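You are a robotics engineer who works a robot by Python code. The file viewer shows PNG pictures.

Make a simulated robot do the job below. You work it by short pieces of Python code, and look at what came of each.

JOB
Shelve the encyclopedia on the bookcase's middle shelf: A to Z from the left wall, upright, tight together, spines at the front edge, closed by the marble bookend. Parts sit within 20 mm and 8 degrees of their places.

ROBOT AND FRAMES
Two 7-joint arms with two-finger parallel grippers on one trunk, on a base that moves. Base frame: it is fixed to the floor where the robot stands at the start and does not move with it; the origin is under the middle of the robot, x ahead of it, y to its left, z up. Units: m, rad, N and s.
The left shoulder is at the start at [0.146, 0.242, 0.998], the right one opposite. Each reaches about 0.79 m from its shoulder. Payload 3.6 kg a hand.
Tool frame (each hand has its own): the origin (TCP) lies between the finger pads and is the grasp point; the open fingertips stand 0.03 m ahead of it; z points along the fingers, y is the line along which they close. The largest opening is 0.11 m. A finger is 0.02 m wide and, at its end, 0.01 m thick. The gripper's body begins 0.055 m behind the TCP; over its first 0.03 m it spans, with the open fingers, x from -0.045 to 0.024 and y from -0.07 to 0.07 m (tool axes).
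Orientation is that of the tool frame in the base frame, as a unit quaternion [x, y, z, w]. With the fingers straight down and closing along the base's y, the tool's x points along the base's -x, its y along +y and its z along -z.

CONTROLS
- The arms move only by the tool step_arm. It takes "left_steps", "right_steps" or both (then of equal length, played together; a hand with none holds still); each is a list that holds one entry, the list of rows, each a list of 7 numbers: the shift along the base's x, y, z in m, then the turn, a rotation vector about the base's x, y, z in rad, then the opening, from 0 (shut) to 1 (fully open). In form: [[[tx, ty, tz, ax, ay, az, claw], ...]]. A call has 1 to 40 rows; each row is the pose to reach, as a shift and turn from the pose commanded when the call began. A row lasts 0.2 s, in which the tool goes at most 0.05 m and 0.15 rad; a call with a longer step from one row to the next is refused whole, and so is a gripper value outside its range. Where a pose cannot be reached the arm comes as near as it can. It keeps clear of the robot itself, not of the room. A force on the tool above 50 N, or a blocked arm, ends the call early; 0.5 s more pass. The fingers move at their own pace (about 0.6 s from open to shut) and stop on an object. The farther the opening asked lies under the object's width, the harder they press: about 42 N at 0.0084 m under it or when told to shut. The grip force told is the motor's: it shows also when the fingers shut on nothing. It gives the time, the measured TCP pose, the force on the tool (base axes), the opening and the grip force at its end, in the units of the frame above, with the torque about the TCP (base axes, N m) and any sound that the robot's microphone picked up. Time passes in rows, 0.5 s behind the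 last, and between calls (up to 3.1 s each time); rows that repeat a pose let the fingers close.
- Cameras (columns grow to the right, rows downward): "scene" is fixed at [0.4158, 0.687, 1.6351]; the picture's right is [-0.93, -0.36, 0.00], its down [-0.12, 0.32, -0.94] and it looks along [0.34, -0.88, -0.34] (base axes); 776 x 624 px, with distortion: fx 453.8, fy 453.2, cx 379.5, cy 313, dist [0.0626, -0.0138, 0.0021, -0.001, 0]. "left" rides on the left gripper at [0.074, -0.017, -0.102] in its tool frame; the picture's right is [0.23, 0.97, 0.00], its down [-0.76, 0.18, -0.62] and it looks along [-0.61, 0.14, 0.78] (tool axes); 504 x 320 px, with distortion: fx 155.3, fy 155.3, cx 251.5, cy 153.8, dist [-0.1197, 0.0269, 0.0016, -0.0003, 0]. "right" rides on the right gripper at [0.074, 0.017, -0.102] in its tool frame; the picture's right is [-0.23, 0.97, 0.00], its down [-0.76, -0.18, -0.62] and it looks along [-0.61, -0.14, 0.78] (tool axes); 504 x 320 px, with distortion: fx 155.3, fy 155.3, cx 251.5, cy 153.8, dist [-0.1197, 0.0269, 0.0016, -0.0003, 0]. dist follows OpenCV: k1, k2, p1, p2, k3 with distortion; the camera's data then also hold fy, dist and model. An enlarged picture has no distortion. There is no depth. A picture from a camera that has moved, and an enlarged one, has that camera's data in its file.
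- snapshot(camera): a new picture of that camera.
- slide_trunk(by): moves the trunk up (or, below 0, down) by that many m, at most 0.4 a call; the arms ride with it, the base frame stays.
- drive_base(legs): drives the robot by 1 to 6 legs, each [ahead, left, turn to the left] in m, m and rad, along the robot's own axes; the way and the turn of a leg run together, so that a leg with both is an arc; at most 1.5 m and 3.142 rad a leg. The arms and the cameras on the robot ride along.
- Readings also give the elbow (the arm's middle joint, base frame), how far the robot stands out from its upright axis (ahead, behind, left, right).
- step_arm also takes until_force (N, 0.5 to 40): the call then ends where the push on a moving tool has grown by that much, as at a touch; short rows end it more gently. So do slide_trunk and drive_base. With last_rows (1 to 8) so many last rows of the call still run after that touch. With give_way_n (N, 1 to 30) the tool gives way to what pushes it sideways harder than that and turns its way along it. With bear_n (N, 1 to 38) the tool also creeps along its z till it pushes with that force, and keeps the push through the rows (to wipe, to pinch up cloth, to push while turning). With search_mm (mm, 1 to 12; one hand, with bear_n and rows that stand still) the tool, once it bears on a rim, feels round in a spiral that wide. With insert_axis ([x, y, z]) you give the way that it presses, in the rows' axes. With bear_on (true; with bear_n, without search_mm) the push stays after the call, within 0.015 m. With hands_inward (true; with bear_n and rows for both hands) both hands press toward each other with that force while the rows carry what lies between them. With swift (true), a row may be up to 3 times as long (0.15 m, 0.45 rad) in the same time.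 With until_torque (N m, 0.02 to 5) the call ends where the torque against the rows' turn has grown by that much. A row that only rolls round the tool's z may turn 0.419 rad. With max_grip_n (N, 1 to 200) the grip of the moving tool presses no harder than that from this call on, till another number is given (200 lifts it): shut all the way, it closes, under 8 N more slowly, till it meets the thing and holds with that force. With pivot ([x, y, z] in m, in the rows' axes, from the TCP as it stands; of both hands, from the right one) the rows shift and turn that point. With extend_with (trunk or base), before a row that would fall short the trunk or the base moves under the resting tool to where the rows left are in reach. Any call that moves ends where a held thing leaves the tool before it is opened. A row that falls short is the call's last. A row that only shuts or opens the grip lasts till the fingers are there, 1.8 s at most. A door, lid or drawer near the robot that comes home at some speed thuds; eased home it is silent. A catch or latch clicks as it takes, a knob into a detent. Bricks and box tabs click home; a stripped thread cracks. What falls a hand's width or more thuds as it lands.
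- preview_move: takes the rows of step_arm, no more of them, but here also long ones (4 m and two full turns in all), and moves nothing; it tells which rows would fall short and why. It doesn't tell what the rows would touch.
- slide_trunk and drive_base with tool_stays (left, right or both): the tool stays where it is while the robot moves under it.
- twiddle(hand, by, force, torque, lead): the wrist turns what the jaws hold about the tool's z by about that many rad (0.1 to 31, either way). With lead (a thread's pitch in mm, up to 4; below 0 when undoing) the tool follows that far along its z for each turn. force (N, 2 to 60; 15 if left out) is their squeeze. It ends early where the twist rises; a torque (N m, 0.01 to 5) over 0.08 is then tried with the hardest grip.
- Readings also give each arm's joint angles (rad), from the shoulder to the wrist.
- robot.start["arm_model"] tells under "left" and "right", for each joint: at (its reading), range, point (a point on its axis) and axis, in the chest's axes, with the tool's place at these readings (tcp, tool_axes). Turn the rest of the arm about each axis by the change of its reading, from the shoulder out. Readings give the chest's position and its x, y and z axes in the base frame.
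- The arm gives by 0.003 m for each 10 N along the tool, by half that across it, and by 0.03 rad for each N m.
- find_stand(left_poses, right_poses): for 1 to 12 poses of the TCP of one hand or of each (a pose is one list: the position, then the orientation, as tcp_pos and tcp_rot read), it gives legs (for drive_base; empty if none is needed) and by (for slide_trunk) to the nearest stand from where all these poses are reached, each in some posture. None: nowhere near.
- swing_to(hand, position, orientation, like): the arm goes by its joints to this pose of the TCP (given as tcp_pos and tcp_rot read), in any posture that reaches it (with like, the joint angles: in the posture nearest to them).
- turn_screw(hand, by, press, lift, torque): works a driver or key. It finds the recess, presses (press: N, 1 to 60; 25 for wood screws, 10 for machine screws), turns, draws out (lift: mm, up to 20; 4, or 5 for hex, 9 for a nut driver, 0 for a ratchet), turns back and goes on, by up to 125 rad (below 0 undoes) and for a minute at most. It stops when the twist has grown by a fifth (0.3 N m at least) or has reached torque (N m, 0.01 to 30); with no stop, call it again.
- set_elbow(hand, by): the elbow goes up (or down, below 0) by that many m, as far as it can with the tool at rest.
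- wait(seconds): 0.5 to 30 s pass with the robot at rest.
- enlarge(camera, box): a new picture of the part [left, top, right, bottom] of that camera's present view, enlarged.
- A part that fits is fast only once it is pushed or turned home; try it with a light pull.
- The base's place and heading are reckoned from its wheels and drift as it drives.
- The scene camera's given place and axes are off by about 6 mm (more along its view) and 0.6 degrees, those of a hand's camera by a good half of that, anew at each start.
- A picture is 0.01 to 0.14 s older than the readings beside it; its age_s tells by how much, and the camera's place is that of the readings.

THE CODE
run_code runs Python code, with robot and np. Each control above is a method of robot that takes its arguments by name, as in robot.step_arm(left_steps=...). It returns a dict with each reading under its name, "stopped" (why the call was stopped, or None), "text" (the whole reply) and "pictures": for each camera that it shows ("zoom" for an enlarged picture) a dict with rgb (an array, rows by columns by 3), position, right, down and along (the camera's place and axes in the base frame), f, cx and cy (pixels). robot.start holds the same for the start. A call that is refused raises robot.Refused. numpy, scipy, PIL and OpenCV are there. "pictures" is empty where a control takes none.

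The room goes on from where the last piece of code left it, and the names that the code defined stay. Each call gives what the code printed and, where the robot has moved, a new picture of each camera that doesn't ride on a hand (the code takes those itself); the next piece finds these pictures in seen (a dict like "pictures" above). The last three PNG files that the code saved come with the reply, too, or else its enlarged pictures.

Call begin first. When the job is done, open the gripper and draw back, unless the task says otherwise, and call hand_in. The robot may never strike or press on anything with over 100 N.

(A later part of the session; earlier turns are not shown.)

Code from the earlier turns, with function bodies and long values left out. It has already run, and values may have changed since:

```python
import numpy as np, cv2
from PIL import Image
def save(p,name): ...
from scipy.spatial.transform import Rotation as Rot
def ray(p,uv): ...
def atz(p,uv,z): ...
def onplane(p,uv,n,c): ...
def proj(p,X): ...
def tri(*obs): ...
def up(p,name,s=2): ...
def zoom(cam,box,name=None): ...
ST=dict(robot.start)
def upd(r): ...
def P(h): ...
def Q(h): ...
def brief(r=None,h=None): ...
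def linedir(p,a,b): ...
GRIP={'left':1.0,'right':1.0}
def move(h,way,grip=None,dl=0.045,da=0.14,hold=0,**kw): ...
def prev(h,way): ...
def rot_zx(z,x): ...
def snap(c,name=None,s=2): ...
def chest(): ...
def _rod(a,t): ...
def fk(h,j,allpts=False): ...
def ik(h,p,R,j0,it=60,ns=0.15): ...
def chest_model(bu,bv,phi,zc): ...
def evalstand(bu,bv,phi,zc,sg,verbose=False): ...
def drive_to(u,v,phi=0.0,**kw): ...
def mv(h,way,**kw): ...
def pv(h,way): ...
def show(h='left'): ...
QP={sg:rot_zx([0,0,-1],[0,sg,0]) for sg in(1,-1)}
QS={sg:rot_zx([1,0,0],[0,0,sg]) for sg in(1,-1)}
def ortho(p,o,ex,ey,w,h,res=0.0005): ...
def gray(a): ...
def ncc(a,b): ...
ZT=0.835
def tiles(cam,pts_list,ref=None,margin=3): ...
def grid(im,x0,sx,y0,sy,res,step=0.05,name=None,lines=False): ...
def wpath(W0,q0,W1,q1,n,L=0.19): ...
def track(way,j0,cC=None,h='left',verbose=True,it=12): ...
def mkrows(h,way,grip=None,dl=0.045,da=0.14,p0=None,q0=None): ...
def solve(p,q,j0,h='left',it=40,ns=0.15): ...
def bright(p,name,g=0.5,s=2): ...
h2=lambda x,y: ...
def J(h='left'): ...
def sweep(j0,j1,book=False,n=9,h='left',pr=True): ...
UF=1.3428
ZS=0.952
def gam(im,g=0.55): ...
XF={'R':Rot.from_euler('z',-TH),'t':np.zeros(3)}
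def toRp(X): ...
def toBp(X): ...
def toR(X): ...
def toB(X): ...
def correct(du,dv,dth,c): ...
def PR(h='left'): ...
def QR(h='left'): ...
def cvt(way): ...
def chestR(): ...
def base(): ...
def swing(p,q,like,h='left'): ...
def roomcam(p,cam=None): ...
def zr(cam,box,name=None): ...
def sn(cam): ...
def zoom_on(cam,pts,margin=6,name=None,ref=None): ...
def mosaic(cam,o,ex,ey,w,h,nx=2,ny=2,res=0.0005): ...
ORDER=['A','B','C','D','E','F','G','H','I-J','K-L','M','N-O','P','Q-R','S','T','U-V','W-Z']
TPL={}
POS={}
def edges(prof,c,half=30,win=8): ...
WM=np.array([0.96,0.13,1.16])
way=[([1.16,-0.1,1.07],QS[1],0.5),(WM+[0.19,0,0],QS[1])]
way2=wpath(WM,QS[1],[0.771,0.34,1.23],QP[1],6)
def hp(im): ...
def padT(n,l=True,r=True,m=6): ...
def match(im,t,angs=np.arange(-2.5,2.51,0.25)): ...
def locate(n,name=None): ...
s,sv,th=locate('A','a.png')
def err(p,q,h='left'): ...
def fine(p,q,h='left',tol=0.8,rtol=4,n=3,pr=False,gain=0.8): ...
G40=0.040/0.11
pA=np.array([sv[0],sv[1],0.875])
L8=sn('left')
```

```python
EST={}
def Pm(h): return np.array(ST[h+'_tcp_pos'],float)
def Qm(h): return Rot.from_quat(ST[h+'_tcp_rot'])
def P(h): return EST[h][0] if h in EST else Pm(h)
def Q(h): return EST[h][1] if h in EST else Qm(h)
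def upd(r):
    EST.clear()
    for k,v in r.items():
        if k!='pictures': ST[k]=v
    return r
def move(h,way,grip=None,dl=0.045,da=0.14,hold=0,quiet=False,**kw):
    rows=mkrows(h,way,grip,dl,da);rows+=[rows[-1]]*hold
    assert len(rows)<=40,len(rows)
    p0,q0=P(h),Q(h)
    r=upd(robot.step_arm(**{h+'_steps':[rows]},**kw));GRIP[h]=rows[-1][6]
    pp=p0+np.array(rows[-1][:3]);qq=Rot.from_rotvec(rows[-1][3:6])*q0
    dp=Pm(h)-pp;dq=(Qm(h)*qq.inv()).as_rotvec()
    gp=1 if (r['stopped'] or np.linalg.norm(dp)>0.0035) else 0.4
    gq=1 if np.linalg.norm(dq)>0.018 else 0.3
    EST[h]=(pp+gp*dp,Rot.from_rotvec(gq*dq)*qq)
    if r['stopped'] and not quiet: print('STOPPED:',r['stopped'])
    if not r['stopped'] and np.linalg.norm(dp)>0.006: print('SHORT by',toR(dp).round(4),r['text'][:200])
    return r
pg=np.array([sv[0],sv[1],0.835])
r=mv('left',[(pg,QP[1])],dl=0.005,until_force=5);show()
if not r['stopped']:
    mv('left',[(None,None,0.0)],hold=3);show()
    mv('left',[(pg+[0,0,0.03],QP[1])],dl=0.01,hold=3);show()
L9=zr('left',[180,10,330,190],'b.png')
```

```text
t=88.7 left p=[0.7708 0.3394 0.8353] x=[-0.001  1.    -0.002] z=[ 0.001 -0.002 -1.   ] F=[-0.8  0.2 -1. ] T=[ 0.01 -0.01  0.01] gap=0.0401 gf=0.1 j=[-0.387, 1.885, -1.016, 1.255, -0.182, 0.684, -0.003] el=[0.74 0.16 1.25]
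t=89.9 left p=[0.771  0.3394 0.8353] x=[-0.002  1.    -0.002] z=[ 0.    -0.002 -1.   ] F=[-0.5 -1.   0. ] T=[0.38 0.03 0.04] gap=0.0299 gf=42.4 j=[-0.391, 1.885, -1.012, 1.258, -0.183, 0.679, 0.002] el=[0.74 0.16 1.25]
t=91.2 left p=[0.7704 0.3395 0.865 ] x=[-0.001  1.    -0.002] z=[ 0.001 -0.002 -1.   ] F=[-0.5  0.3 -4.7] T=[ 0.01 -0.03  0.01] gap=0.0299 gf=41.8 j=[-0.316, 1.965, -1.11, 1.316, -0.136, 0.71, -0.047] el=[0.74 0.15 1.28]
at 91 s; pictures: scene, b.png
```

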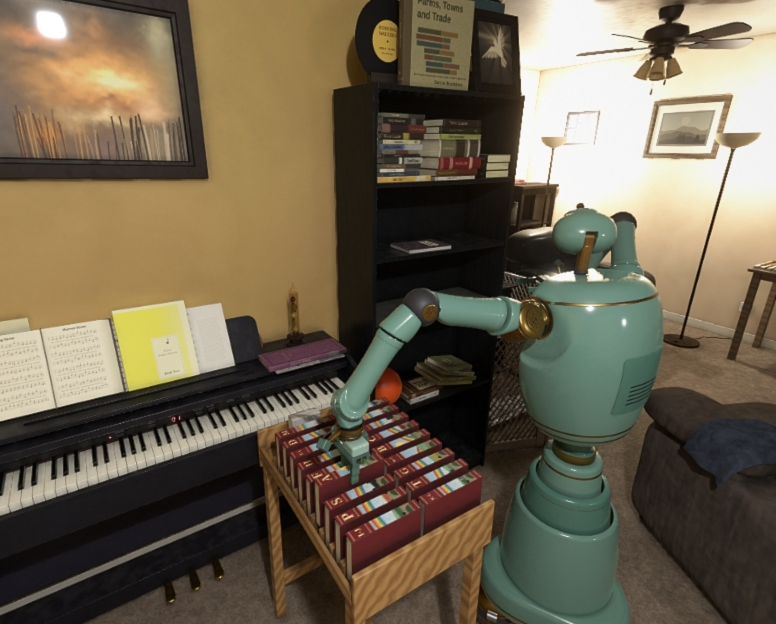

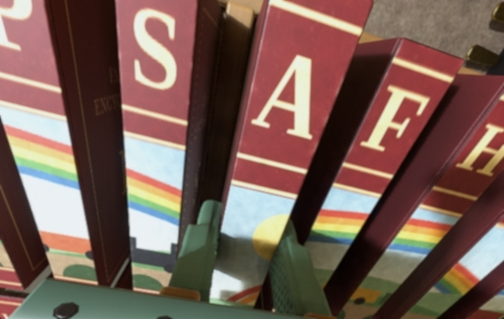

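```python
mv('left',[(pg+[0,0,0.21],QP[1])],dl=0.025,hold=2);show()
def toolcam(p,h='left'):
    """camera in the tool frame (measured pose)"""
    p=dict(p);q=(XF['R']*Qm(h)).inv();p['position']=q.apply(p['position']-toRp(Pm(h)))
    for k in('right','down','along'): p[k]=q.apply(p[k])
    return p
def inhand(name=None):
    p=toolcam(zr('left',[200,0,360,170]))
    im=ortho(p,[0.11,-0.03,0.0],[0,1,0],[-1,0,0],0.06,0.13)
    if name: Image.fromarray(im).resize((240,520)).save(name)
    return im,p
IH0,pih0=inhand('a.png')
sc=roomcam(snap('scene'))
Zs=zoom_on('scene',[PR()+[0,a,b] for a in(-.13,.13) for b in(0.05,-.2)],5,'b.png')
im=ortho(Zs,PR()+[-0.015,0.15,0.03],[0,-1,0],[0,0,-1],0.3,0.22);grid(im,0.15,-1,0.03,-1,0.0005,name='c.png');
```

```text
t=93.4 left p=[0.7708 0.3396 1.0446] x=[0.001 1.    0.001] z=[ 0.     0.001 -1.   ] F=[ 0.8 -0.  -5.2] T=[-0.06  0.01  0.  ] gap=0.0299 gf=42.4 j=[-0.106, 2.363, -1.351, 1.433, -0.173, 1.059, -0.199] el=[0.75 0.1  1.39]
at 93 s; pictures: scene, a.png, b.png, c.png
```

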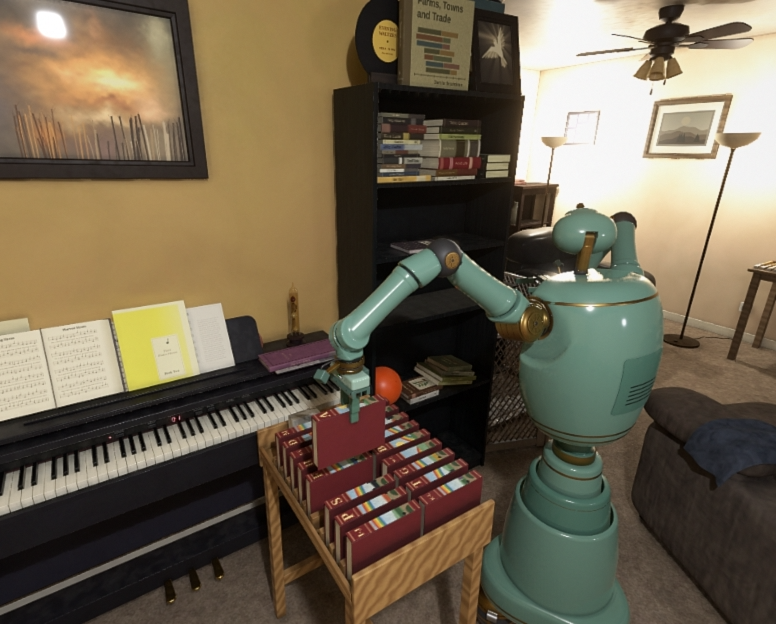

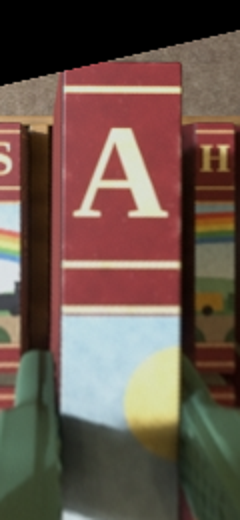

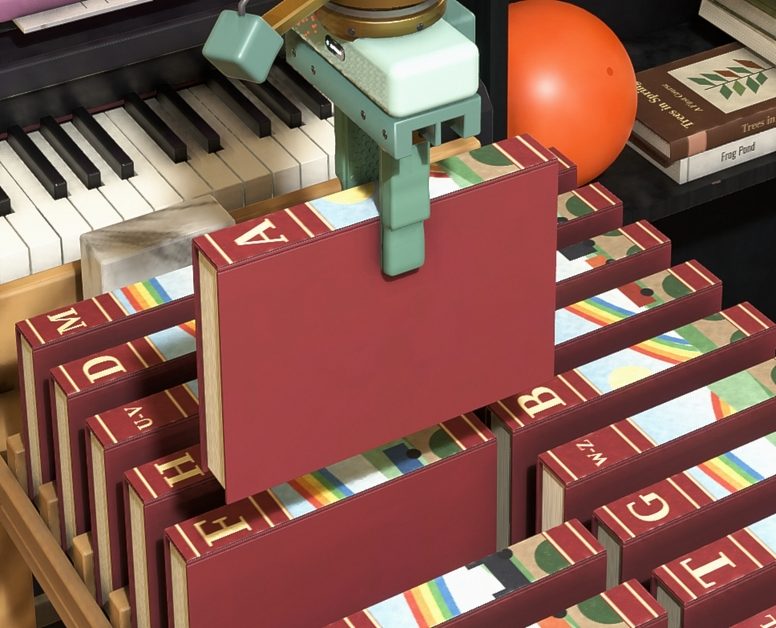

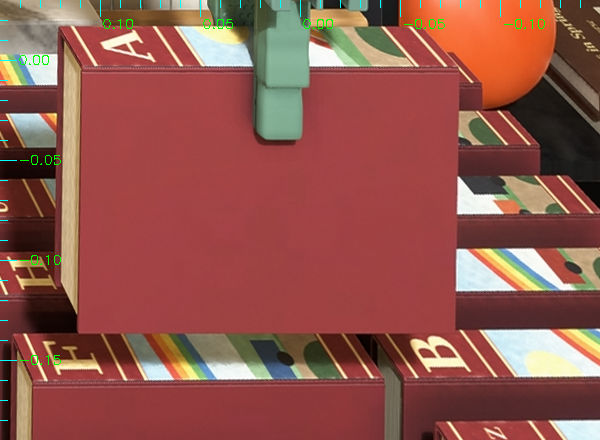

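```python
BD=0.133
W0=PR()+[0,0,0.19]
way=wpath(W0,QP[1],WM,QS[1],6)
for w in way:
    cs=w[0]+w[1].apply([[x,y,z] for x in(-.095,.095) for y in(-.015,.015) for z in(0,BD)]);print(cs.min(0).round(3),cs.max(0).round(3))
print(pv('left',way+[([1.18,-0.115,1.055],QS[1]),([1.31,-0.115,1.05],QS[1])]))
mv('left',way,da=0.1,hold=2);show()
IH1,pih1=inhand();Image.fromarray(np.hstack([IH0,IH1])).resize((480,520)).save('a.png')
```

```text
[0.812 0.244 0.889] [0.904 0.456 1.063]
[0.879 0.239 0.89 ] [1.019 0.451 1.096]
[0.95  0.225 0.914] [1.122 0.416 1.139]
[1.023 0.2   0.955] [1.204 0.35  1.184]
[1.091 0.164 1.008] [1.259 0.257 1.225]
[1.15  0.115 1.065] [1.283 0.145 1.255]
every row is in reach
t=99.0 left p=[1.15   0.1302 1.16  ] x=[-0.    -0.001  1.   ] z=[1.    0.001 0.   ] F=[ 0.3  1.  -4.9] T=[0.01 0.36 0.  ] gap=0.0299 gf=41.5 j=[0.716, 1.761, -0.836, 1.943, -0.681, -0.435, -0.576] el=[0.68 0.16 1.24]
at 99 s; pictures: scene, a.png
```

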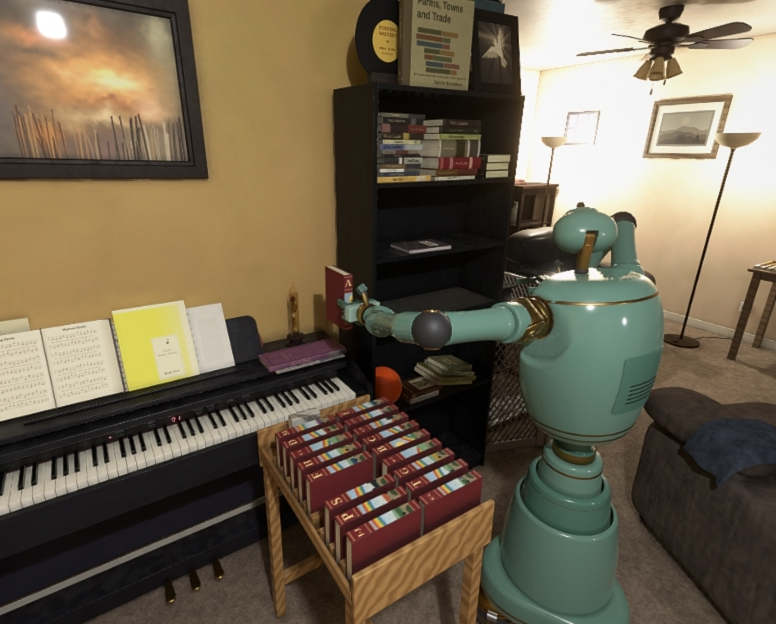

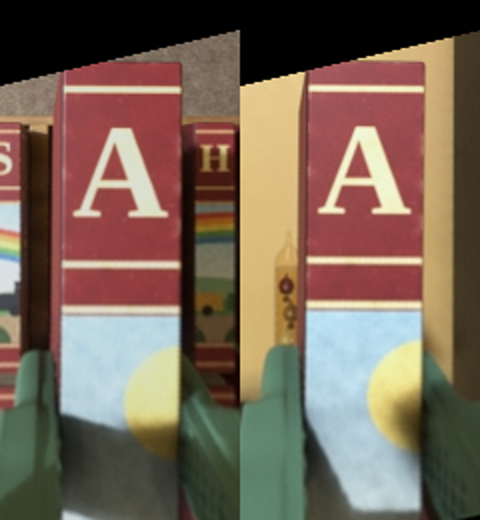

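```python
mv('left',[([1.175,-0.12,1.06],QS[1])],dl=0.035,hold=2);show()
M5,T5=mosaic('left',[UF,0.0,1.16],[0,-1,0],[0,0,-1],0.44,0.26,3,2)
grid(gam(M5),0.0,-1,1.16,-1,0.0005,name='a.png')
def sideview(name,w=0.26):
    p=PR();o=np.array([p[0]-0.04,p[1]-0.015,1.19])
    z=zoom_on('right',[o+[a,0,-b] for a in(0,w) for b in(0,0.28)],2)
    im=ortho(z,o,[1,0,0],[0,0,-1],w,0.28);grid(gam(im,0.7),o[0],1,o[2],-1,0.0005,name=name);return z
zs=sideview('b.png')
```

```text
t=101.2 left p=[ 1.1748 -0.1209  1.0596] x=[0.001 0.    1.   ] z=[ 1.    -0.002 -0.001] F=[-1.2 -0.6 -5.2] T=[0.02 0.39 0.03] gap=0.0299 gf=41.2 j=[0.67, 0.988, -0.85, 2.19, -0.143, -1.14, -1.395] el=[0.8  0.11 1.04]
at 101 s; pictures: scene, a.png, b.png
```

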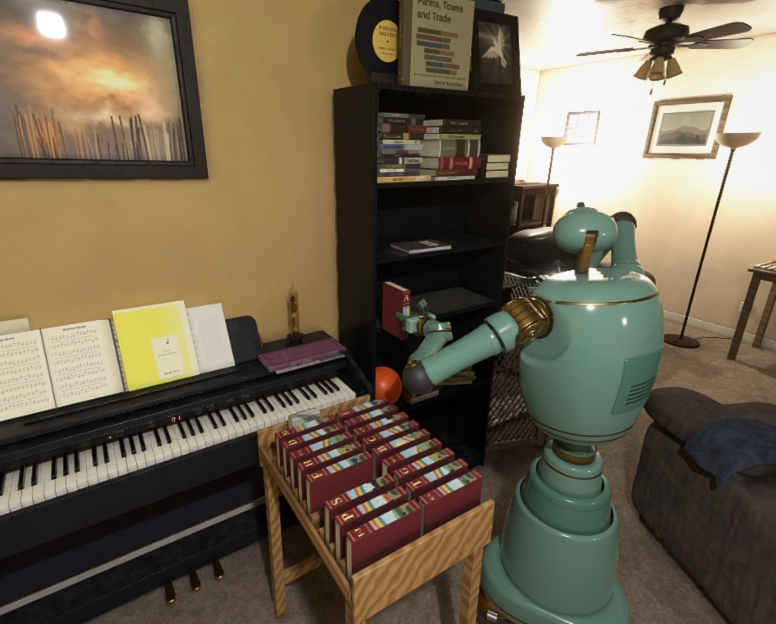

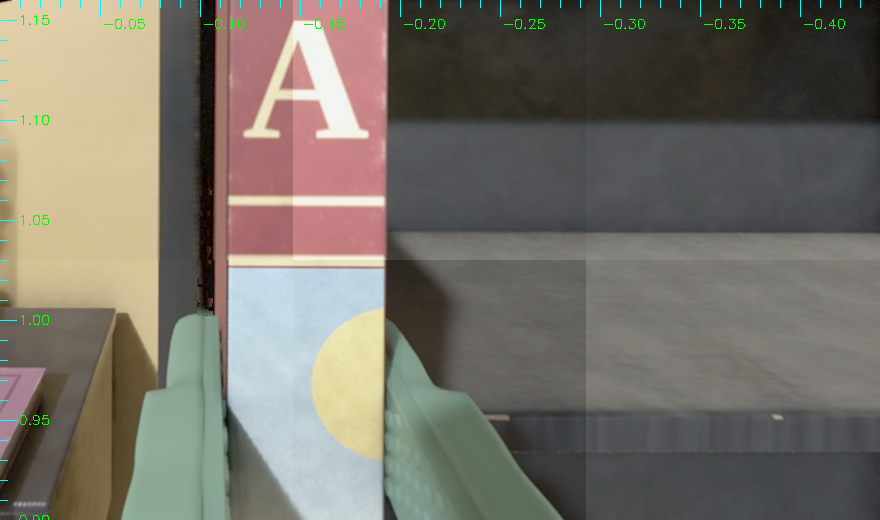

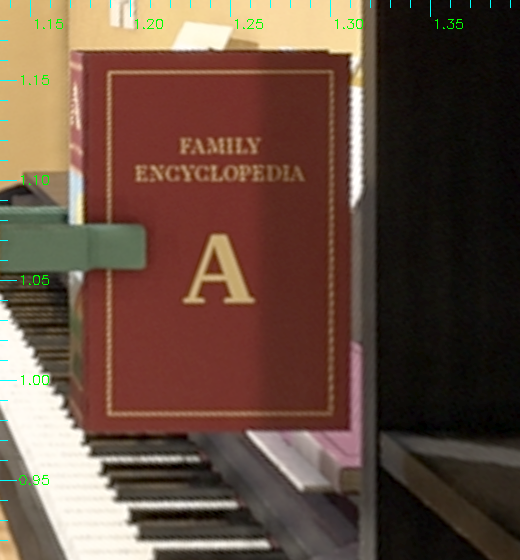

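```python
def FR(h='left'): return toR(ST[h+'_wrist_force'])
zh=ZS+0.095+0.005
mv('left',[([1.19,-0.1175,zh],QS[1])],hold=1);show()
r=mv('left',[([1.299,-0.1175,zh],QS[1])],dl=0.005,until_force=5);show()
if not r['stopped']:
    r=mv('left',[([1.299,-0.1075,zh],QS[1])],dl=0.0007,until_force=3);show()
    upd(robot.wait(seconds=0.6));show()
L10=zr('left',[150,10,350,180]);bright(L10,'a.png',0.6)
```

```text
t=102.6 left p=[ 1.1901 -0.1177  1.0524] x=[-0.001  0.001  1.   ] z=[1.    0.001 0.001] F=[ 0.1  0.1 -5.5] T=[0.   0.36 0.01] gap=0.0299 gf=42.1 j=[0.684, 0.958, -0.857, 2.121, -0.182, -1.098, -1.389] el=[0.81 0.1  1.04]
t=107.5 left p=[ 1.2989 -0.1169  1.052 ] x=[-0.002  0.001  1.   ] z=[1.    0.    0.002] F=[-0.1  0.1 -6. ] T=[ 0.03  0.35 -0.03] gap=0.0299 gf=41.7 j=[0.925, 0.754, -0.923, 1.674, -0.213, -0.834, -1.491] el=[0.87 0.05 1.04]
STOPPED: stopped in row 12 (left hand): the force on the tool changed by as much as was asked; the commanded pose now lies on the row's line, as far along as the tool got
t=110.3 left p=[ 1.2988 -0.1111  1.0516] x=[-0.  0.  1.] z=[ 1.    -0.001  0.   ] F=[ 0.1 -1.2 -4.7] T=[-0.11  0.29 -0.06] gap=0.0299 gf=42.6 j=[0.927, 0.768, -0.925, 1.676, -0.206, -0.824, -1.494] el=[0.87 0.05 1.04]
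t=111.0 left p=[ 1.2991 -0.1109  1.0516] x=[0.003 0.001 1.   ] z=[ 1.    -0.003 -0.003] F=[-1.  -1.4 -5.8] T=[-0.08  0.42 -0.06] gap=0.0299 gf=42.0 j=[0.929, 0.768, -0.925, 1.676, -0.199, -0.824, -1.496] el=[0.87 0.06 1.04]
at 111 s; pictures: scene, a.png
```

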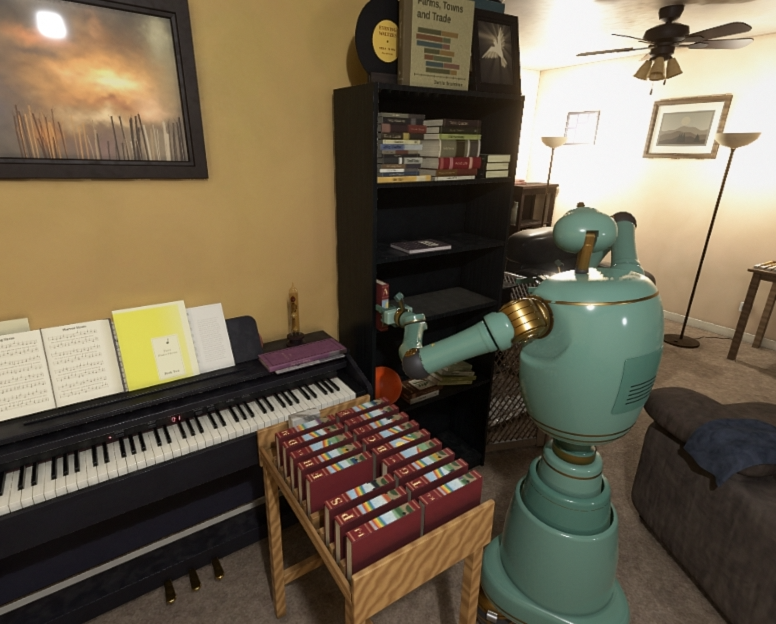

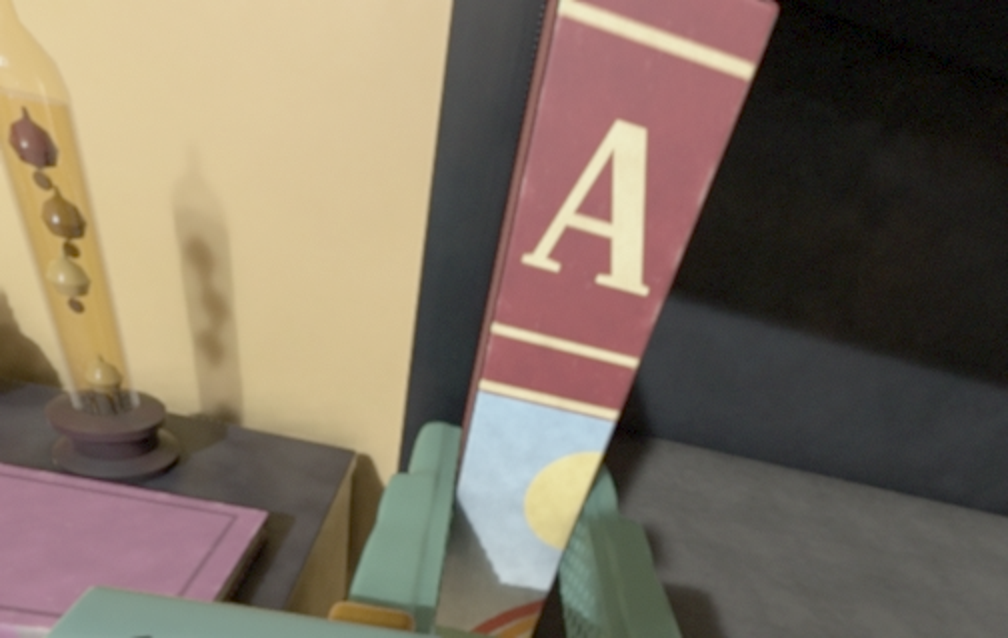

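```python
p=PR()
r=mv('left',[([p[0],p[1],ZS+0.095-0.006],QS[1])],dl=0.0007,until_force=4);show()
upd(robot.wait(seconds=0.6));show()
```

```text
STOPPED: stopped in row 15 (left hand): the force on the tool changed by as much as was asked; the commanded pose now lies on the row's line, as far along as the tool got
t=114.5 left p=[ 1.2963 -0.1131  1.0451] x=[-0.004  0.001  1.   ] z=[ 1.    -0.001  0.004] F=[-0.7 -1.  -0.8] T=[-0.06  0.22 -0.03] gap=0.0299 gf=42.3 j=[0.904, 0.761, -0.916, 1.663, -0.26, -0.803, -1.466] el=[0.87 0.05 1.04]
t=115.0 left p=[ 1.2968 -0.1134  1.0453] x=[-0.009  0.001  1.   ] z=[1.    0.002 0.009] F=[-0.1 -2.3 -0.6] T=[-0.27  0.16 -0.1 ] gap=0.0299 gf=42.3 j=[0.908, 0.759, -0.918, 1.663, -0.248, -0.813, -1.471] el=[0.87 0.06 1.03]
at 115 s; pictures: scene
```

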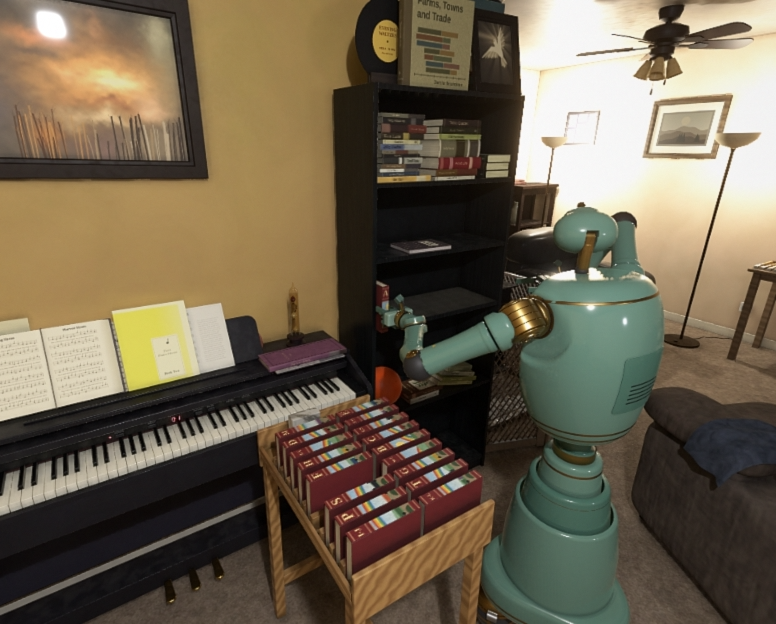

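```python
p=PR()
mv('left',[(None,None,0.042/0.11)],hold=3);show()
mv('left',[([1.24,p[1],p[2]],QS[1])],dl=0.015,hold=1);show()
M5,T5=mosaic('left',[p[0],-0.05,1.16],[0,-1,0],[0,0,-1],0.14,0.22,1,2)
grid(gam(M5),-0.05,-1,1.16,-1,0.0005,name='a.png')
o=np.array([1.22,-0.127,1.19]);z=zoom_on('right',[o+[a,0,-b] for a in(0,.26) for b in(0,0.28)],2)
grid(gam(ortho(z,o,[1,0,0],[0,0,-1],.26,0.28),0.7),o[0],1,o[2],-1,0.0005,name='b.png');
```

```text
t=117.4 left p=[ 1.2975 -0.1125  1.0446] x=[-0.007 -0.     1.   ] z=[1.    0.002 0.007] F=[ 1.2 -0.1  0.6] T=[ 0.01 -0.02 -0.02] gap=0.042 gf=0.0 j=[0.913, 0.759, -0.923, 1.66, -0.237, -0.813, -1.482] el=[0.87 0.05 1.04]
t=118.7 left p=[ 1.2403 -0.1129  1.0454] x=[ 0.    -0.001  1.   ] z=[ 1.  0. -0.] F=[ 0.3  0.3 -0.3] T=[-0.02  0.02 -0.03] gap=0.042 gf=0.0 j=[0.784, 0.871, -0.881, 1.908, -0.208, -0.953, -1.442] el=[0.83 0.08 1.03]
at 119 s; pictures: scene, a.png, b.png
```

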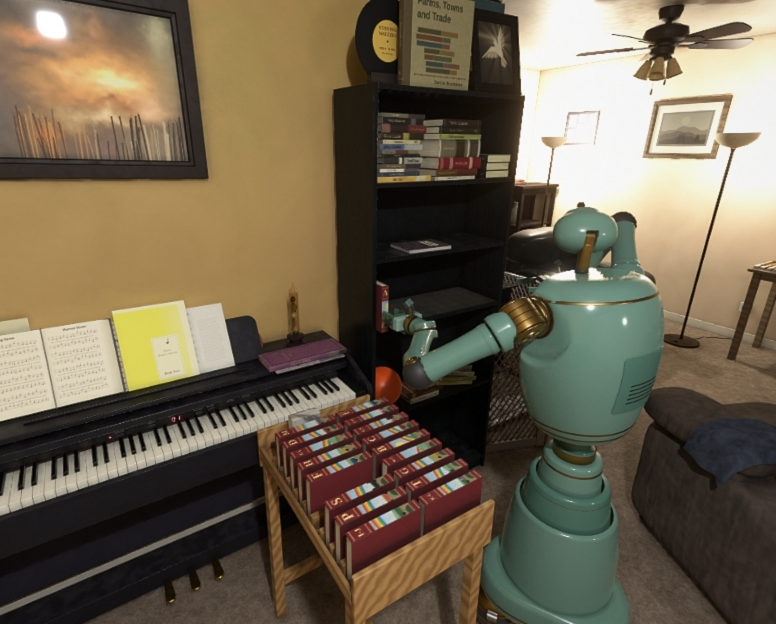

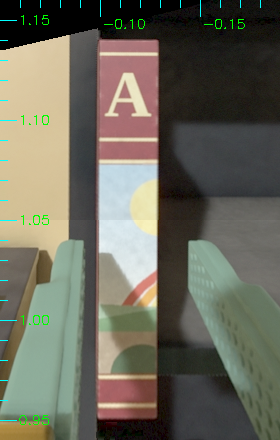

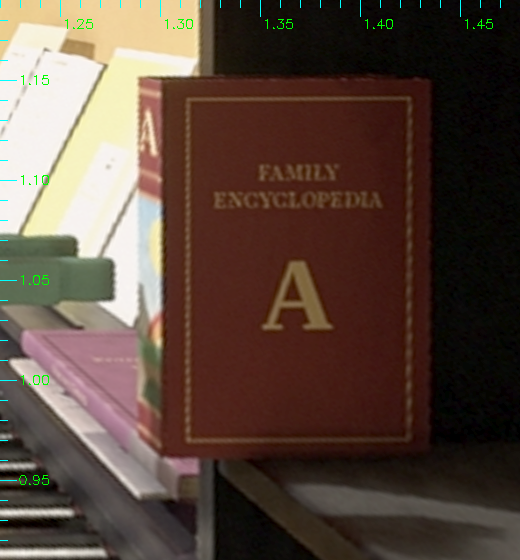

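```python
GC=0.002/0.11
vp=-0.1145;zp=ZS+0.05
mv('left',[([1.245,vp,zp],QS[1],GC)],hold=3);show()
r=mv('left',[([1.262,vp,zp],QS[1],None,0.02),([UF-0.03,vp,zp],QS[1])],dl=0.003,until_force=9);show()
mv('left',[([1.23,vp,zp],QS[1],None,0.02),([1.21,vp-0.03,1.06],QS[1],1.0)],hold=3);show()
M5,T5=mosaic('left',[UF,-0.05,1.16],[0,-1,0],[0,0,-1],0.24,0.24,2,2)
grid(gam(M5),-0.05,-1,1.16,-1,0.0005,name='a.png')
o=np.array([1.22,-0.127,1.19]);z=zoom_on('right',[o+[a,0,-b] for a in(0,.26) for b in(0,0.28)],2)
grid(gam(ortho(z,o,[1,0,0],[0,0,-1],.26,0.28),0.6),o[0],1,o[2],-1,0.0005,name='b.png');
```

```text
t=119.6 left p=[ 1.2453 -0.1143  1.0018] x=[ 0.    -0.001  1.   ] z=[ 1.  0. -0.] F=[ 0.5 -0.5  1. ] T=[-0.02 -0.03  0.01] gap=0.0 gf=33.0 j=[0.723, 0.815, -0.89, 1.805, -0.375, -0.887, -1.363] el=[0.83 0.06 1.02]
t=124.0 left p=[ 1.3127 -0.1146  1.0018] x=[0.002 0.001 1.   ] z=[ 1.     0.    -0.002] F=[-1.1  0.7  0. ] T=[-0.02 -0.03  0.04] gap=0.0 gf=32.9 j=[0.876, 0.679, -0.923, 1.51, -0.419, -0.724, -1.388] el=[0.87 0.03 1.02]
t=126.3 left p=[ 1.2097 -0.1449  1.0593] x=[ 0.001 -0.     1.   ] z=[ 1.     0.001 -0.001] F=[-0.6  0.4  0. ] T=[-0.04 -0.02  0.  ] gap=0.1103 gf=0.0 j=[0.738, 0.834, -0.85, 2.063, -0.126, -1.122, -1.497] el=[0.83 0.07 1.02]
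at 126 s; pictures: scene, a.png, b.png
```

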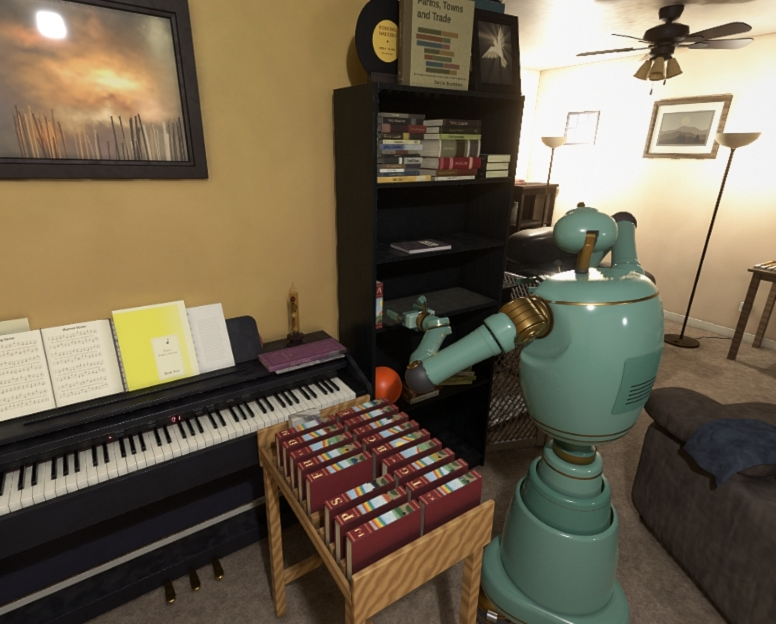

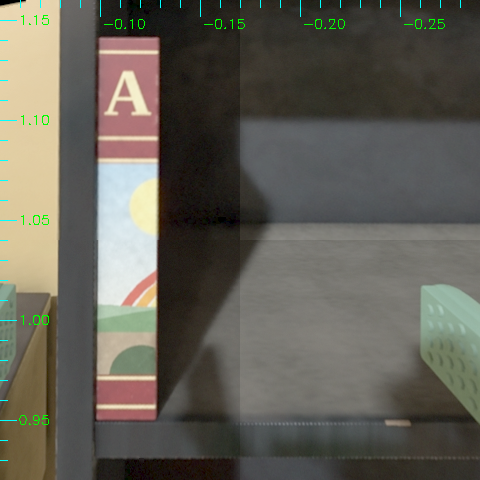

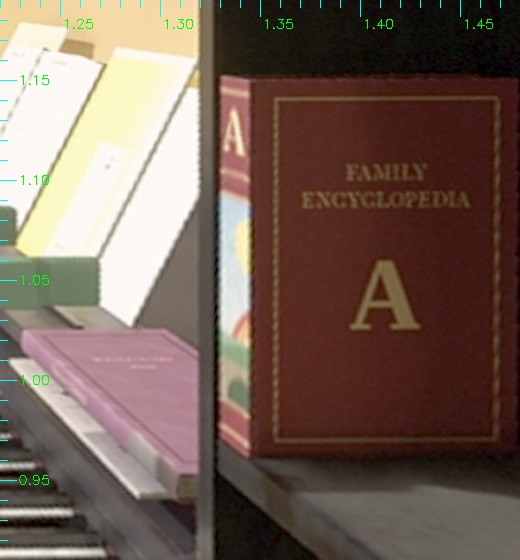

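```python
class Halt(Exception): pass
def chk(way,h='left'):
    t=pv(h,way)
    if not t.startswith('every row'): raise Halt(t)
def mvs(way,h='left',**kw):
    r=mv(h,way,**kw)
    if r['stopped']: show();raise Halt(r['stopped'])
    return r
def wm():
    b=base();return np.array([min(b[0]+0.345,0.98),b[1]+0.512,1.16])
def to_cart(n):
    u,v=POS[n];p=PR();W=wm()
    way=[([min(p[0],1.18),p[1],1.08],QS[1],0.55),(W+[0.19,0,0],QS[1])]
    way2=wpath(W,QS[1],[u,max(v,0.22),1.22],QP[1],6)+[([u,v+0.005,0.97],QP[1])]
    chk(way+way2+[([u,v,0.835],QP[1])])
    mvs(way);mvs(way2,hold=2)
def pick(n,fix=False):
    s,sv,th=locate(n,'loc.png');d=(sv-POS[n])*1000
    print(f'{n}: score {s:.2f} off {d.round(1)} mm, {np.degrees(th):.2f} deg')
    if s<0.6 or np.abs(d).max()>20 or abs(th)>0.035: raise Halt('locate')
    if fix:
        correct(*(POS[n]-sv),-th*0.5,sv);sv=POS[n].copy();th=th*0.5
    q=Rot.from_euler('z',th if abs(th)>0.006 else 0)*QP[1]
    mvs([([*sv,0.875],q,G40)],hold=2)
    if np.abs(err([*sv,0.875],q)[0]).max()>1: mvs([([*sv,0.875],q)],hold=1)
    mvs([([*sv,0.835],q)],dl=0.005,until_force=5)
    mvs([(None,None,0.0)],hold=3)
    if not 0.027<ST['left_finger_gap']<0.032: show();raise Halt('grip')
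    mvs([([*sv,0.865],q,None,0.01),([*sv,1.0],q)],dl=0.025,hold=2)
    print(' lifted: F',FR().round(1),'gap',ST['left_finger_gap'],'j',J())
    if not -7<FR()[2]<-3.3: raise Halt('weight')
def carry():
    p=PR();W=wm();p1=np.array([p[0],max(p[1],0.24),1.045])
    way=[(p1,QP[1])]+wpath(p1+[0,0,0.19],QP[1],W,QS[1],6)
    chk(way);mvs(way,da=0.1,dl=0.04)
to_cart('B');show()
pick('B');carry();show()
```

```text
t=133.4 left p=[0.8259 0.146  0.97  ] x=[0.001 1.    0.001] z=[-0.     0.001 -1.   ] F=[ 0.  -1.  -0.7] T=[-0.02  0.05  0.01] gap=0.0601 gf=0.1 j=[-0.143, 2.546, -1.031, 2.204, -0.234, 0.333, 0.496] el=[0.77 0.05 1.43]
B: score 0.85 off [-0.2  0.2] mm, -0.02 deg
 lifted: F [ 0.1 -0.9 -5.7] gap 0.03 j [ 0.065  2.562 -1.051  2.234 -0.667  0.482  0.826]
t=146.3 left p=[1.1497 0.1296 1.1602] x=[ 0.003 -0.001  1.   ] z=[ 1.    -0.001 -0.003] F=[ 1.   0.3 -5.5] T=[-0.    0.35 -0.02] gap=0.03 gf=42.6 j=[-0.108, 2.239, -0.492, 1.941, -0.723, -0.983, 0.241] el=[0.76 0.11 1.37]
at 146 s; pictures: scene, loc.png
```

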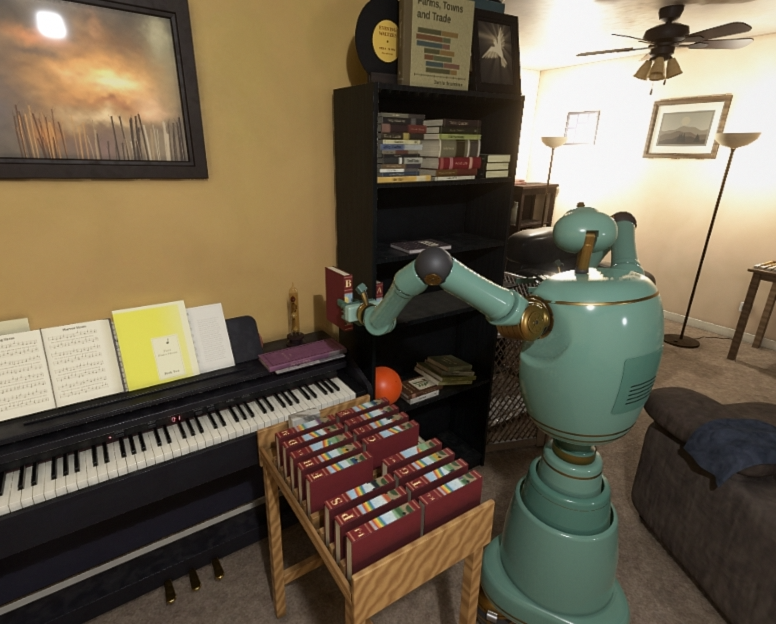

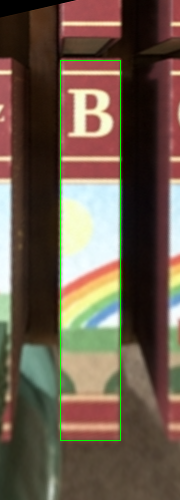

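```python
def elbow_to(z):
    for i in range(2):
        d=z-ST['left_elbow'][2]
        if abs(d)<0.03: break
        upd(robot.set_elbow(hand='left',by=float(d)))
ZS=0.951;ZC=ZS+0.095;V0=-0.1135
def slot(k): return V0-0.030*k
def locate_shelf(n,vexp,rows=(0,381),name=None,u=None,mg=0.025):
    u=UF if u is None else u
    o=np.array([u,vexp+0.015+mg,ZC+0.095+0.02]);w=0.03+2*mg;hgt=0.23
    p=zoom_on('left',[o+[0,-a,-b] for a in(0,w) for b in(0,hgt)],2)
    im=ortho(p,o,[0,-1,0],[0,0,-1],w,hgt)
    t=TPL[n][rows[0]:rows[1]]
    s,a,pc=match(im,t,np.arange(-1.5,1.51,0.25))
    pc=pc+[0,190-((rows[0]+rows[1]-1)/2)]
    if name:
        im2=gam(im,0.7);cv2.rectangle(im2,(int(round(pc[0]-30)),int(round(pc[1]-190))),(int(round(pc[0]+30)),int(round(pc[1]+190))),(0,255,0),1);Image.fromarray(im2).save(name)
    return s,o[1]-pc[0]*0.0005,o[2]-pc[1]*0.0005,-a
elbow_to(1.2);show()
k=1
way=[([1.175,slot(k)-0.03,1.065],QS[1])];chk(way+[([1.31,slot(k),1.05],QS[1])])
mvs(way,dl=0.035,hold=2);show()
for rows in((0,381),(0,190),(190,381)): print(locate_shelf('A',slot(0),rows,'a.png'))
```

```text
t=148.7 left p=[1.1498 0.1312 1.1581] x=[-0.003  0.     1.   ] z=[ 1.    -0.004  0.003] F=[-0.9 -0.  -5.3] T=[-0.02  0.35 -0.01] gap=0.03 gf=42.0 j=[1.384, 1.719, -1.393, 1.946, -0.508, -0.321, -0.894] el=[0.68 0.17 1.2 ]
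t=151.5 left p=[ 1.1759 -0.174   1.0654] x=[ 0.003 -0.001  1.   ] z=[ 1.    -0.001 -0.003] F=[ 0.2 -0.5 -5.3] T=[0.   0.36 0.  ] gap=0.03 gf=42.1 j=[1.176, 0.944, -1.408, 2.213, 0.014, -1.48, -1.11] el=[0.87 0.09 1.09]
(0.7104358077049255, np.float64(-0.11332529961250784), np.float64(1.0451896485333372), np.float64(-0.2900202231361767))
(0.7652623057365417, np.float64(-0.11320732575292378), np.float64(1.045550702706674), np.float64(-1.5))
(0.6929508447647095, np.float64(-0.1130579672948488), np.float64(1.0445936100092597), np.float64(1.1402936640534636))
at 151 s; pictures: scene, a.png
```

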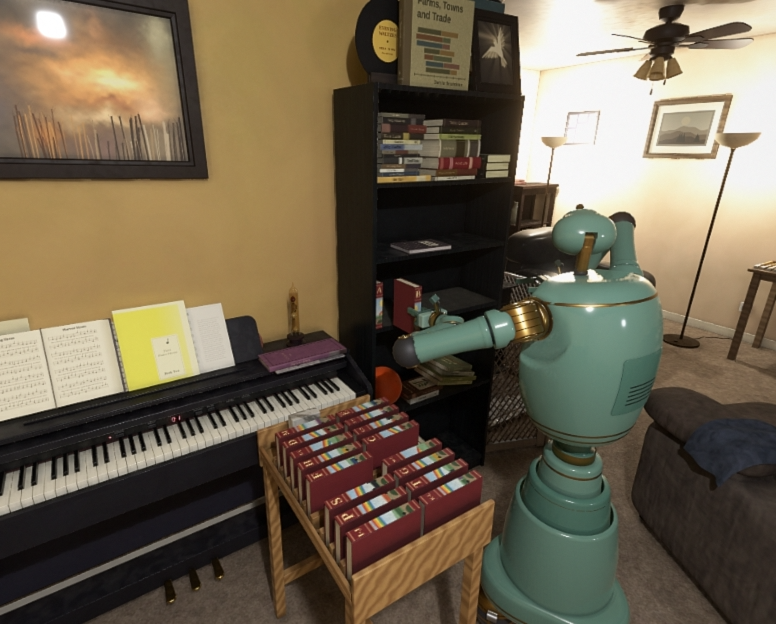

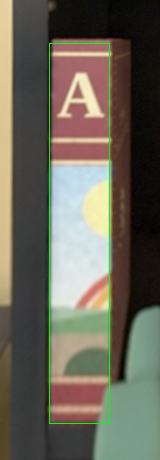

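```python
LOG={}
def brief1(tag): print(f' {tag}: p={PR().round(4)} F={FR().round(1)} T={toR(ST["left_torque"]).round(2)}')
def insert(vprev):
    v=vprev-0.030;zh=ZC+0.005;ui=UF-0.036
    mvs([([1.192,v-0.0045,zh],QS[1])],dl=0.02,hold=1)
    if np.abs(err([1.192,v-0.0045,zh],QS[1])[0]).max()>1.2: mvs([([1.192,v-0.0045,zh],QS[1])],hold=1)
    mvs([([ui,v-0.0045,zh],QS[1])],dl=0.005,until_force=5)
    r=mv('left',[([ui,v-0.002,ZC+0.002],QS[1],None,0.005),([ui,v-0.002,ZC-0.005],QS[1])],dl=0.0007,until_force=3,quiet=True);brief1('down '+str(bool(r['stopped'])))
    if not r['stopped']: raise Halt('no shelf contact')
    p=PR()
    r=mv('left',[([p[0],v+0.006,p[2]],None)],dl=0.0005,until_force=5,quiet=True);brief1('left '+str(bool(r['stopped'])))
    if not r['stopped']: raise Halt('no side contact')
    return PR()
def release_push():
    p=PR()
    mvs([(None,None,0.042/0.11)],hold=2)
    mvs([([UF-0.085,p[1],p[2]],QS[1])],dl=0.015)
    vp=p[1]-0.0005;zp=ZS+0.05
    mvs([([UF-0.085,vp,zp],QS[1],0.0)],hold=3,max_grip_n=25)
    mvs([([UF-0.072,vp,zp],QS[1],None,0.02),([UF-0.03,vp,zp],QS[1])],dl=0.003,until_force=10);brief1('pushed')
    mvs([([UF-0.08,vp,zp],QS[1],None,0.025),([1.19,vp,1.065],QS[1],0.9)],hold=3,max_grip_n=200)
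def rowview(name,v0=-0.06,w=0.30):
    M,T=mosaic('left',[UF,v0,1.16],[0,-1,0],[0,0,-1],w,0.24,max(1,int(round(w/0.14))),1)
    grid(gam(M,0.7),v0,-1,1.16,-1,0.0005,name=name)
pB=insert(-0.1133);release_push()
rowview('a.png')
for kk in(0,1): print(ORDER[kk],np.round(locate_shelf(ORDER[kk],slot(kk)),4))
```

```text
down True: p=[ 1.3071 -0.1454  1.0456] F=[ 1.1  0.9 -1.7] T=[0.15 0.15 0.04]
 left True: p=[ 1.307  -0.143   1.0466] F=[ 0.9 -2.5 -4.3] T=[ 0.05  0.25 -0.08]
 pushed: p=[ 1.3122 -0.1433  1.0012] F=[-1.3 -0.1  0.1] T=[-0.04  0.01 -0.01]
A [ 0.865  -0.1108  1.0449 -0.1705]
B [ 0.7794 -0.1428  1.0447  0.3834]
at 174 s; pictures: scene, a.png
```

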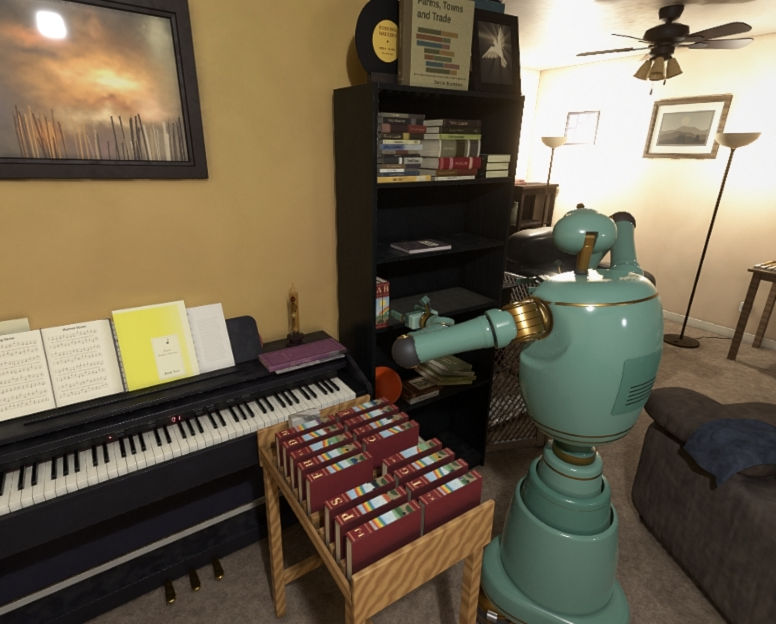

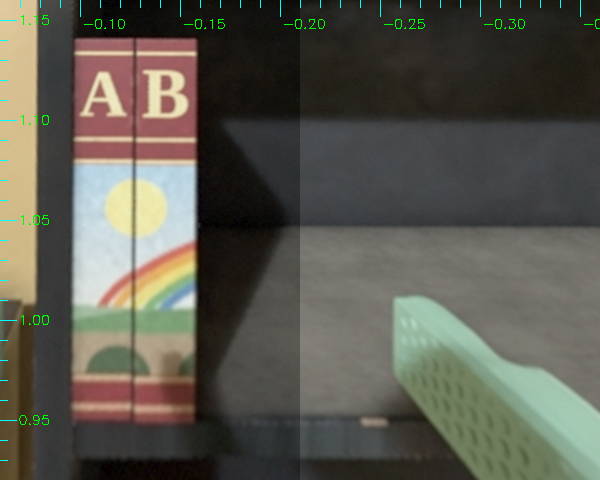

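```python
def to_shelf(k):
    elbow_to(1.2)
    way=[([1.175,slot(k)-0.03,1.065],QS[1])];chk(way+[([1.31,slot(k),1.05],QS[1])])
    mvs(way,dl=0.035,hold=2)
def measure_prev(k):
    s,v,z,a=locate_shelf(ORDER[k-1],slot(k-1),(0,381),'prev.png')
    print(f' prev {ORDER[k-1]}: score {s:.2f} v={v:.4f} (slot {slot(k-1):.4f}) z={z:.4f} roll={a:.2f}')
    if s<0.55 or abs(z-1.045)>0.004 or abs(v-slot(k-1))>0.012: raise Halt('prev')
    return v
def finish(k):
    rowview('row.png',min(-0.06,slot(k)+0.2),0.30)
    print(' now',[(ORDER[i],round(float(locate_shelf(ORDER[i],slot(i))[1]),4)) for i in range(max(0,k-3),k+1)])
k=2
to_cart('C');pick('C');carry();to_shelf(k);insert(measure_prev(k));release_push();finish(k)
```

```text
C: score 0.85 off [0.1 1. ] mm, -0.20 deg
 lifted: F [ 0.  -0.4 -5.2] gap 0.0296 j [ 0.298  2.325 -0.871  2.128  2.321 -0.864 -1.433]
 prev B: score 0.80 v=-0.1422 (slot -0.1435) z=1.0466 roll=0.20
 down True: p=[ 1.3062 -0.1744  1.047 ] F=[ 0.7 -0.1 -3. ] T=[-0.01  0.23 -0.05]
 left True: p=[ 1.3074 -0.1725  1.0469] F=[-0.4 -2.9 -3.3] T=[-0.01  0.19 -0.18]
 pushed: p=[ 1.3127 -0.1728  1.0009] F=[-1.5 -0.8  0.9] T=[-0.01 -0.03 -0.01]
 now [('A', -0.1115), ('B', -0.142), ('C', -0.1735)]
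at 217 s; pictures: scene, loc.png, prev.png, row.png
```

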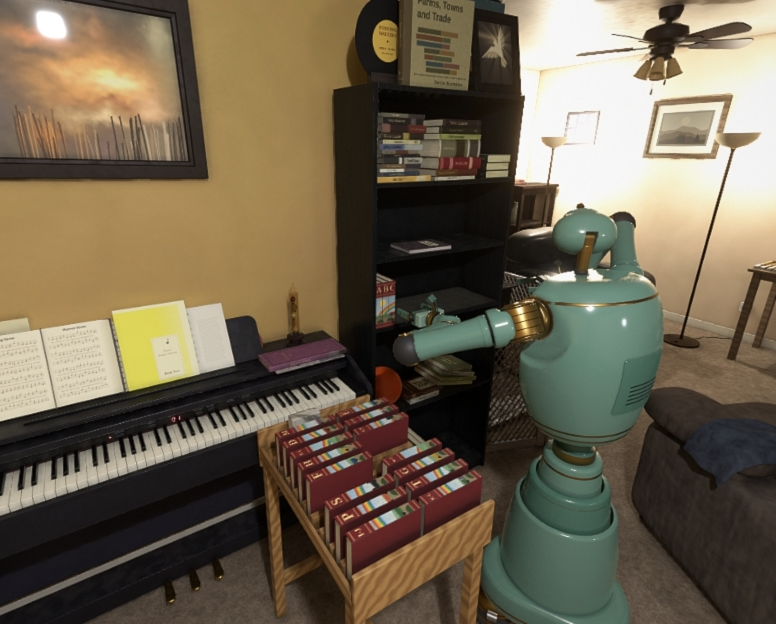

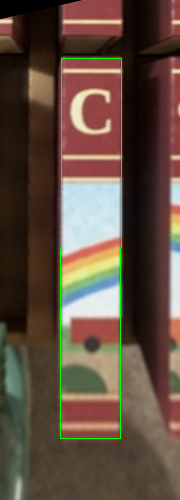

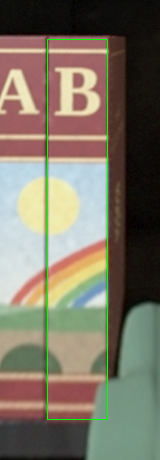

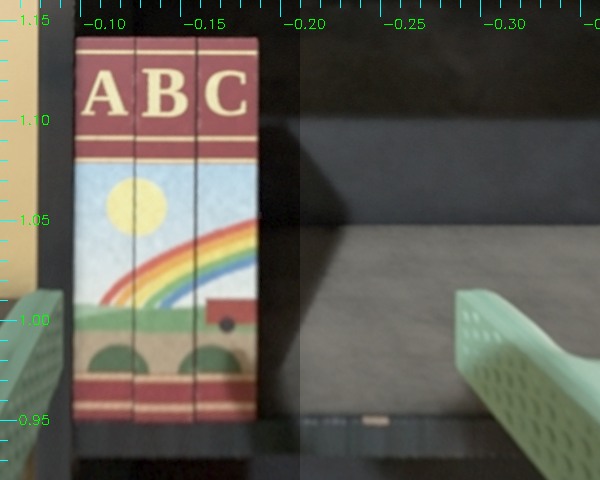

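```python
show();print(base())
c,C=chestR();sh=c+C@np.array([0.0192,0.2419,0]);print(sh)
for n in ORDER[3:]:
    u,v=POS[n];print(n,np.linalg.norm(np.array([u,v,1.025])-sh).round(3),np.linalg.norm(np.array([u,v,1.19])-sh).round(3),end=' | ')
```

```text
t=216.9 left p=[ 1.1904 -0.1725  1.0651] x=[-0.001  0.001  1.   ] z=[ 1.    -0.     0.001] F=[-0.8 -0.3 -0.3] T=[ 0.   -0.02 -0.01] gap=0.0994 gf=0.1 j=[1.199, 0.925, -1.433, 2.145, -0.017, -1.438, -1.086] el=[0.88 0.09 1.1 ]
[ 0.6149 -0.3824  0.0015]
[ 0.6889 -0.143   1.1939]
D 0.593 0.568 | E 0.483 0.453 | F 0.53 0.502 | G 0.331 0.285 | H 0.546 0.52 | I-J 0.519 0.491 | K-L 0.34 0.295 | M 0.622 0.599 | N-O 0.445 0.412 | P 0.514 0.485 | Q-R 0.411 0.374 | S 0.513 0.485 | T 0.331 0.285 | U-V 0.568 0.542 | W-Z 0.34 0.295 |
at 217 s; pictures: none, as the robot has not moved
```

```python
def goto_stand(st):
    if st is None: return False
    b=base()
    if np.hypot(b[0]-st[0],b[1]-st[1])<0.02 and abs(b[2])<0.03: return False
    r=drive_to(st[0],st[1],0.0)
    if r['stopped']: raise Halt(r['stopped'])
    print(' base',base());return True
def to_cart(n,stand=None):
    u,v=POS[n];p=PR();W=wm()
    way=[([min(p[0],1.18),p[1],1.08],QS[1],0.55),(W+[0.19,0,0],QS[1])]
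    chk(way);mvs(way)
    goto_stand(stand);W=PR()-[0.19,0,0]
    way2=wpath(W,QS[1],[u,max(v,0.24),1.22],QP[1],6)+[([u,v+0.005,0.97],QP[1])]
    chk(way2+[([u,v,0.835],QP[1])])
    mvs(way2,hold=2)
def insert(vprev,fs=7):
    v=vprev-0.030;zh=ZC+0.005;ui=UF-0.036
    mvs([([1.192,v-0.0045,zh],QS[1])],dl=0.02,hold=1)
    if np.abs(err([1.192,v-0.0045,zh],QS[1])[0]).max()>1.2: mvs([([1.192,v-0.0045,zh],QS[1])],hold=1)
    mvs([([ui,v-0.0045,zh],QS[1])],dl=0.005,until_force=5)
    r=mv('left',[([ui,v-0.002,ZC+0.002],QS[1],None,0.005),([ui,v-0.002,ZC-0.005],QS[1])],dl=0.0007,until_force=3,quiet=True);brief1('down '+str(bool(r['stopped'])))
    if not r['stopped']: raise Halt('no shelf contact')
    p=PR()
    r=mv('left',[([p[0],v+0.007,p[2]],None)],dl=0.0005,until_force=fs,quiet=True);brief1('left '+str(bool(r['stopped'])))
    if not r['stopped']: raise Halt('no side contact')
    return PR()
k=3
to_cart('D',(0.70,-0.38));pick('D',fix=True);carry();goto_stand((0.62,-0.385));to_shelf(k);show()
for i in range(3): print(np.round(locate_shelf(ORDER[i],slot(i)),4))
rowview('row.png',-0.05,0.45)
```

```text
base [ 0.7044 -0.3856  0.0005]
D: score 0.89 off [ 2.2 -0.3] mm, -0.24 deg
 lifted: F [-0.3 -0.2 -5.9] gap 0.0298 j [-0.503  2.304 -0.929  1.208 -0.145  1.096  0.031]
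 base [ 0.6185 -0.3814 -0.0074]
t=245.9 left p=[ 1.1759 -0.2334  1.0656] x=[ 0.    -0.001  1.   ] z=[ 1.    -0.001 -0.   ] F=[-0.3  0.2 -5.1] T=[-0.    0.35  0.03] gap=0.0298 gf=41.8 j=[1.316, 0.75, -1.585, 2.169, 0.12, -1.726, -0.974] el=[0.92 0.05 1.1 ]
[ 0.8278 -0.1104  1.0465 -0.3489]
[ 0.8659 -0.141   1.0461 -0.0003]
[ 0.8513 -0.1727  1.0464  0.1492]
at 246 s; pictures: scene, loc.png, row.png
```

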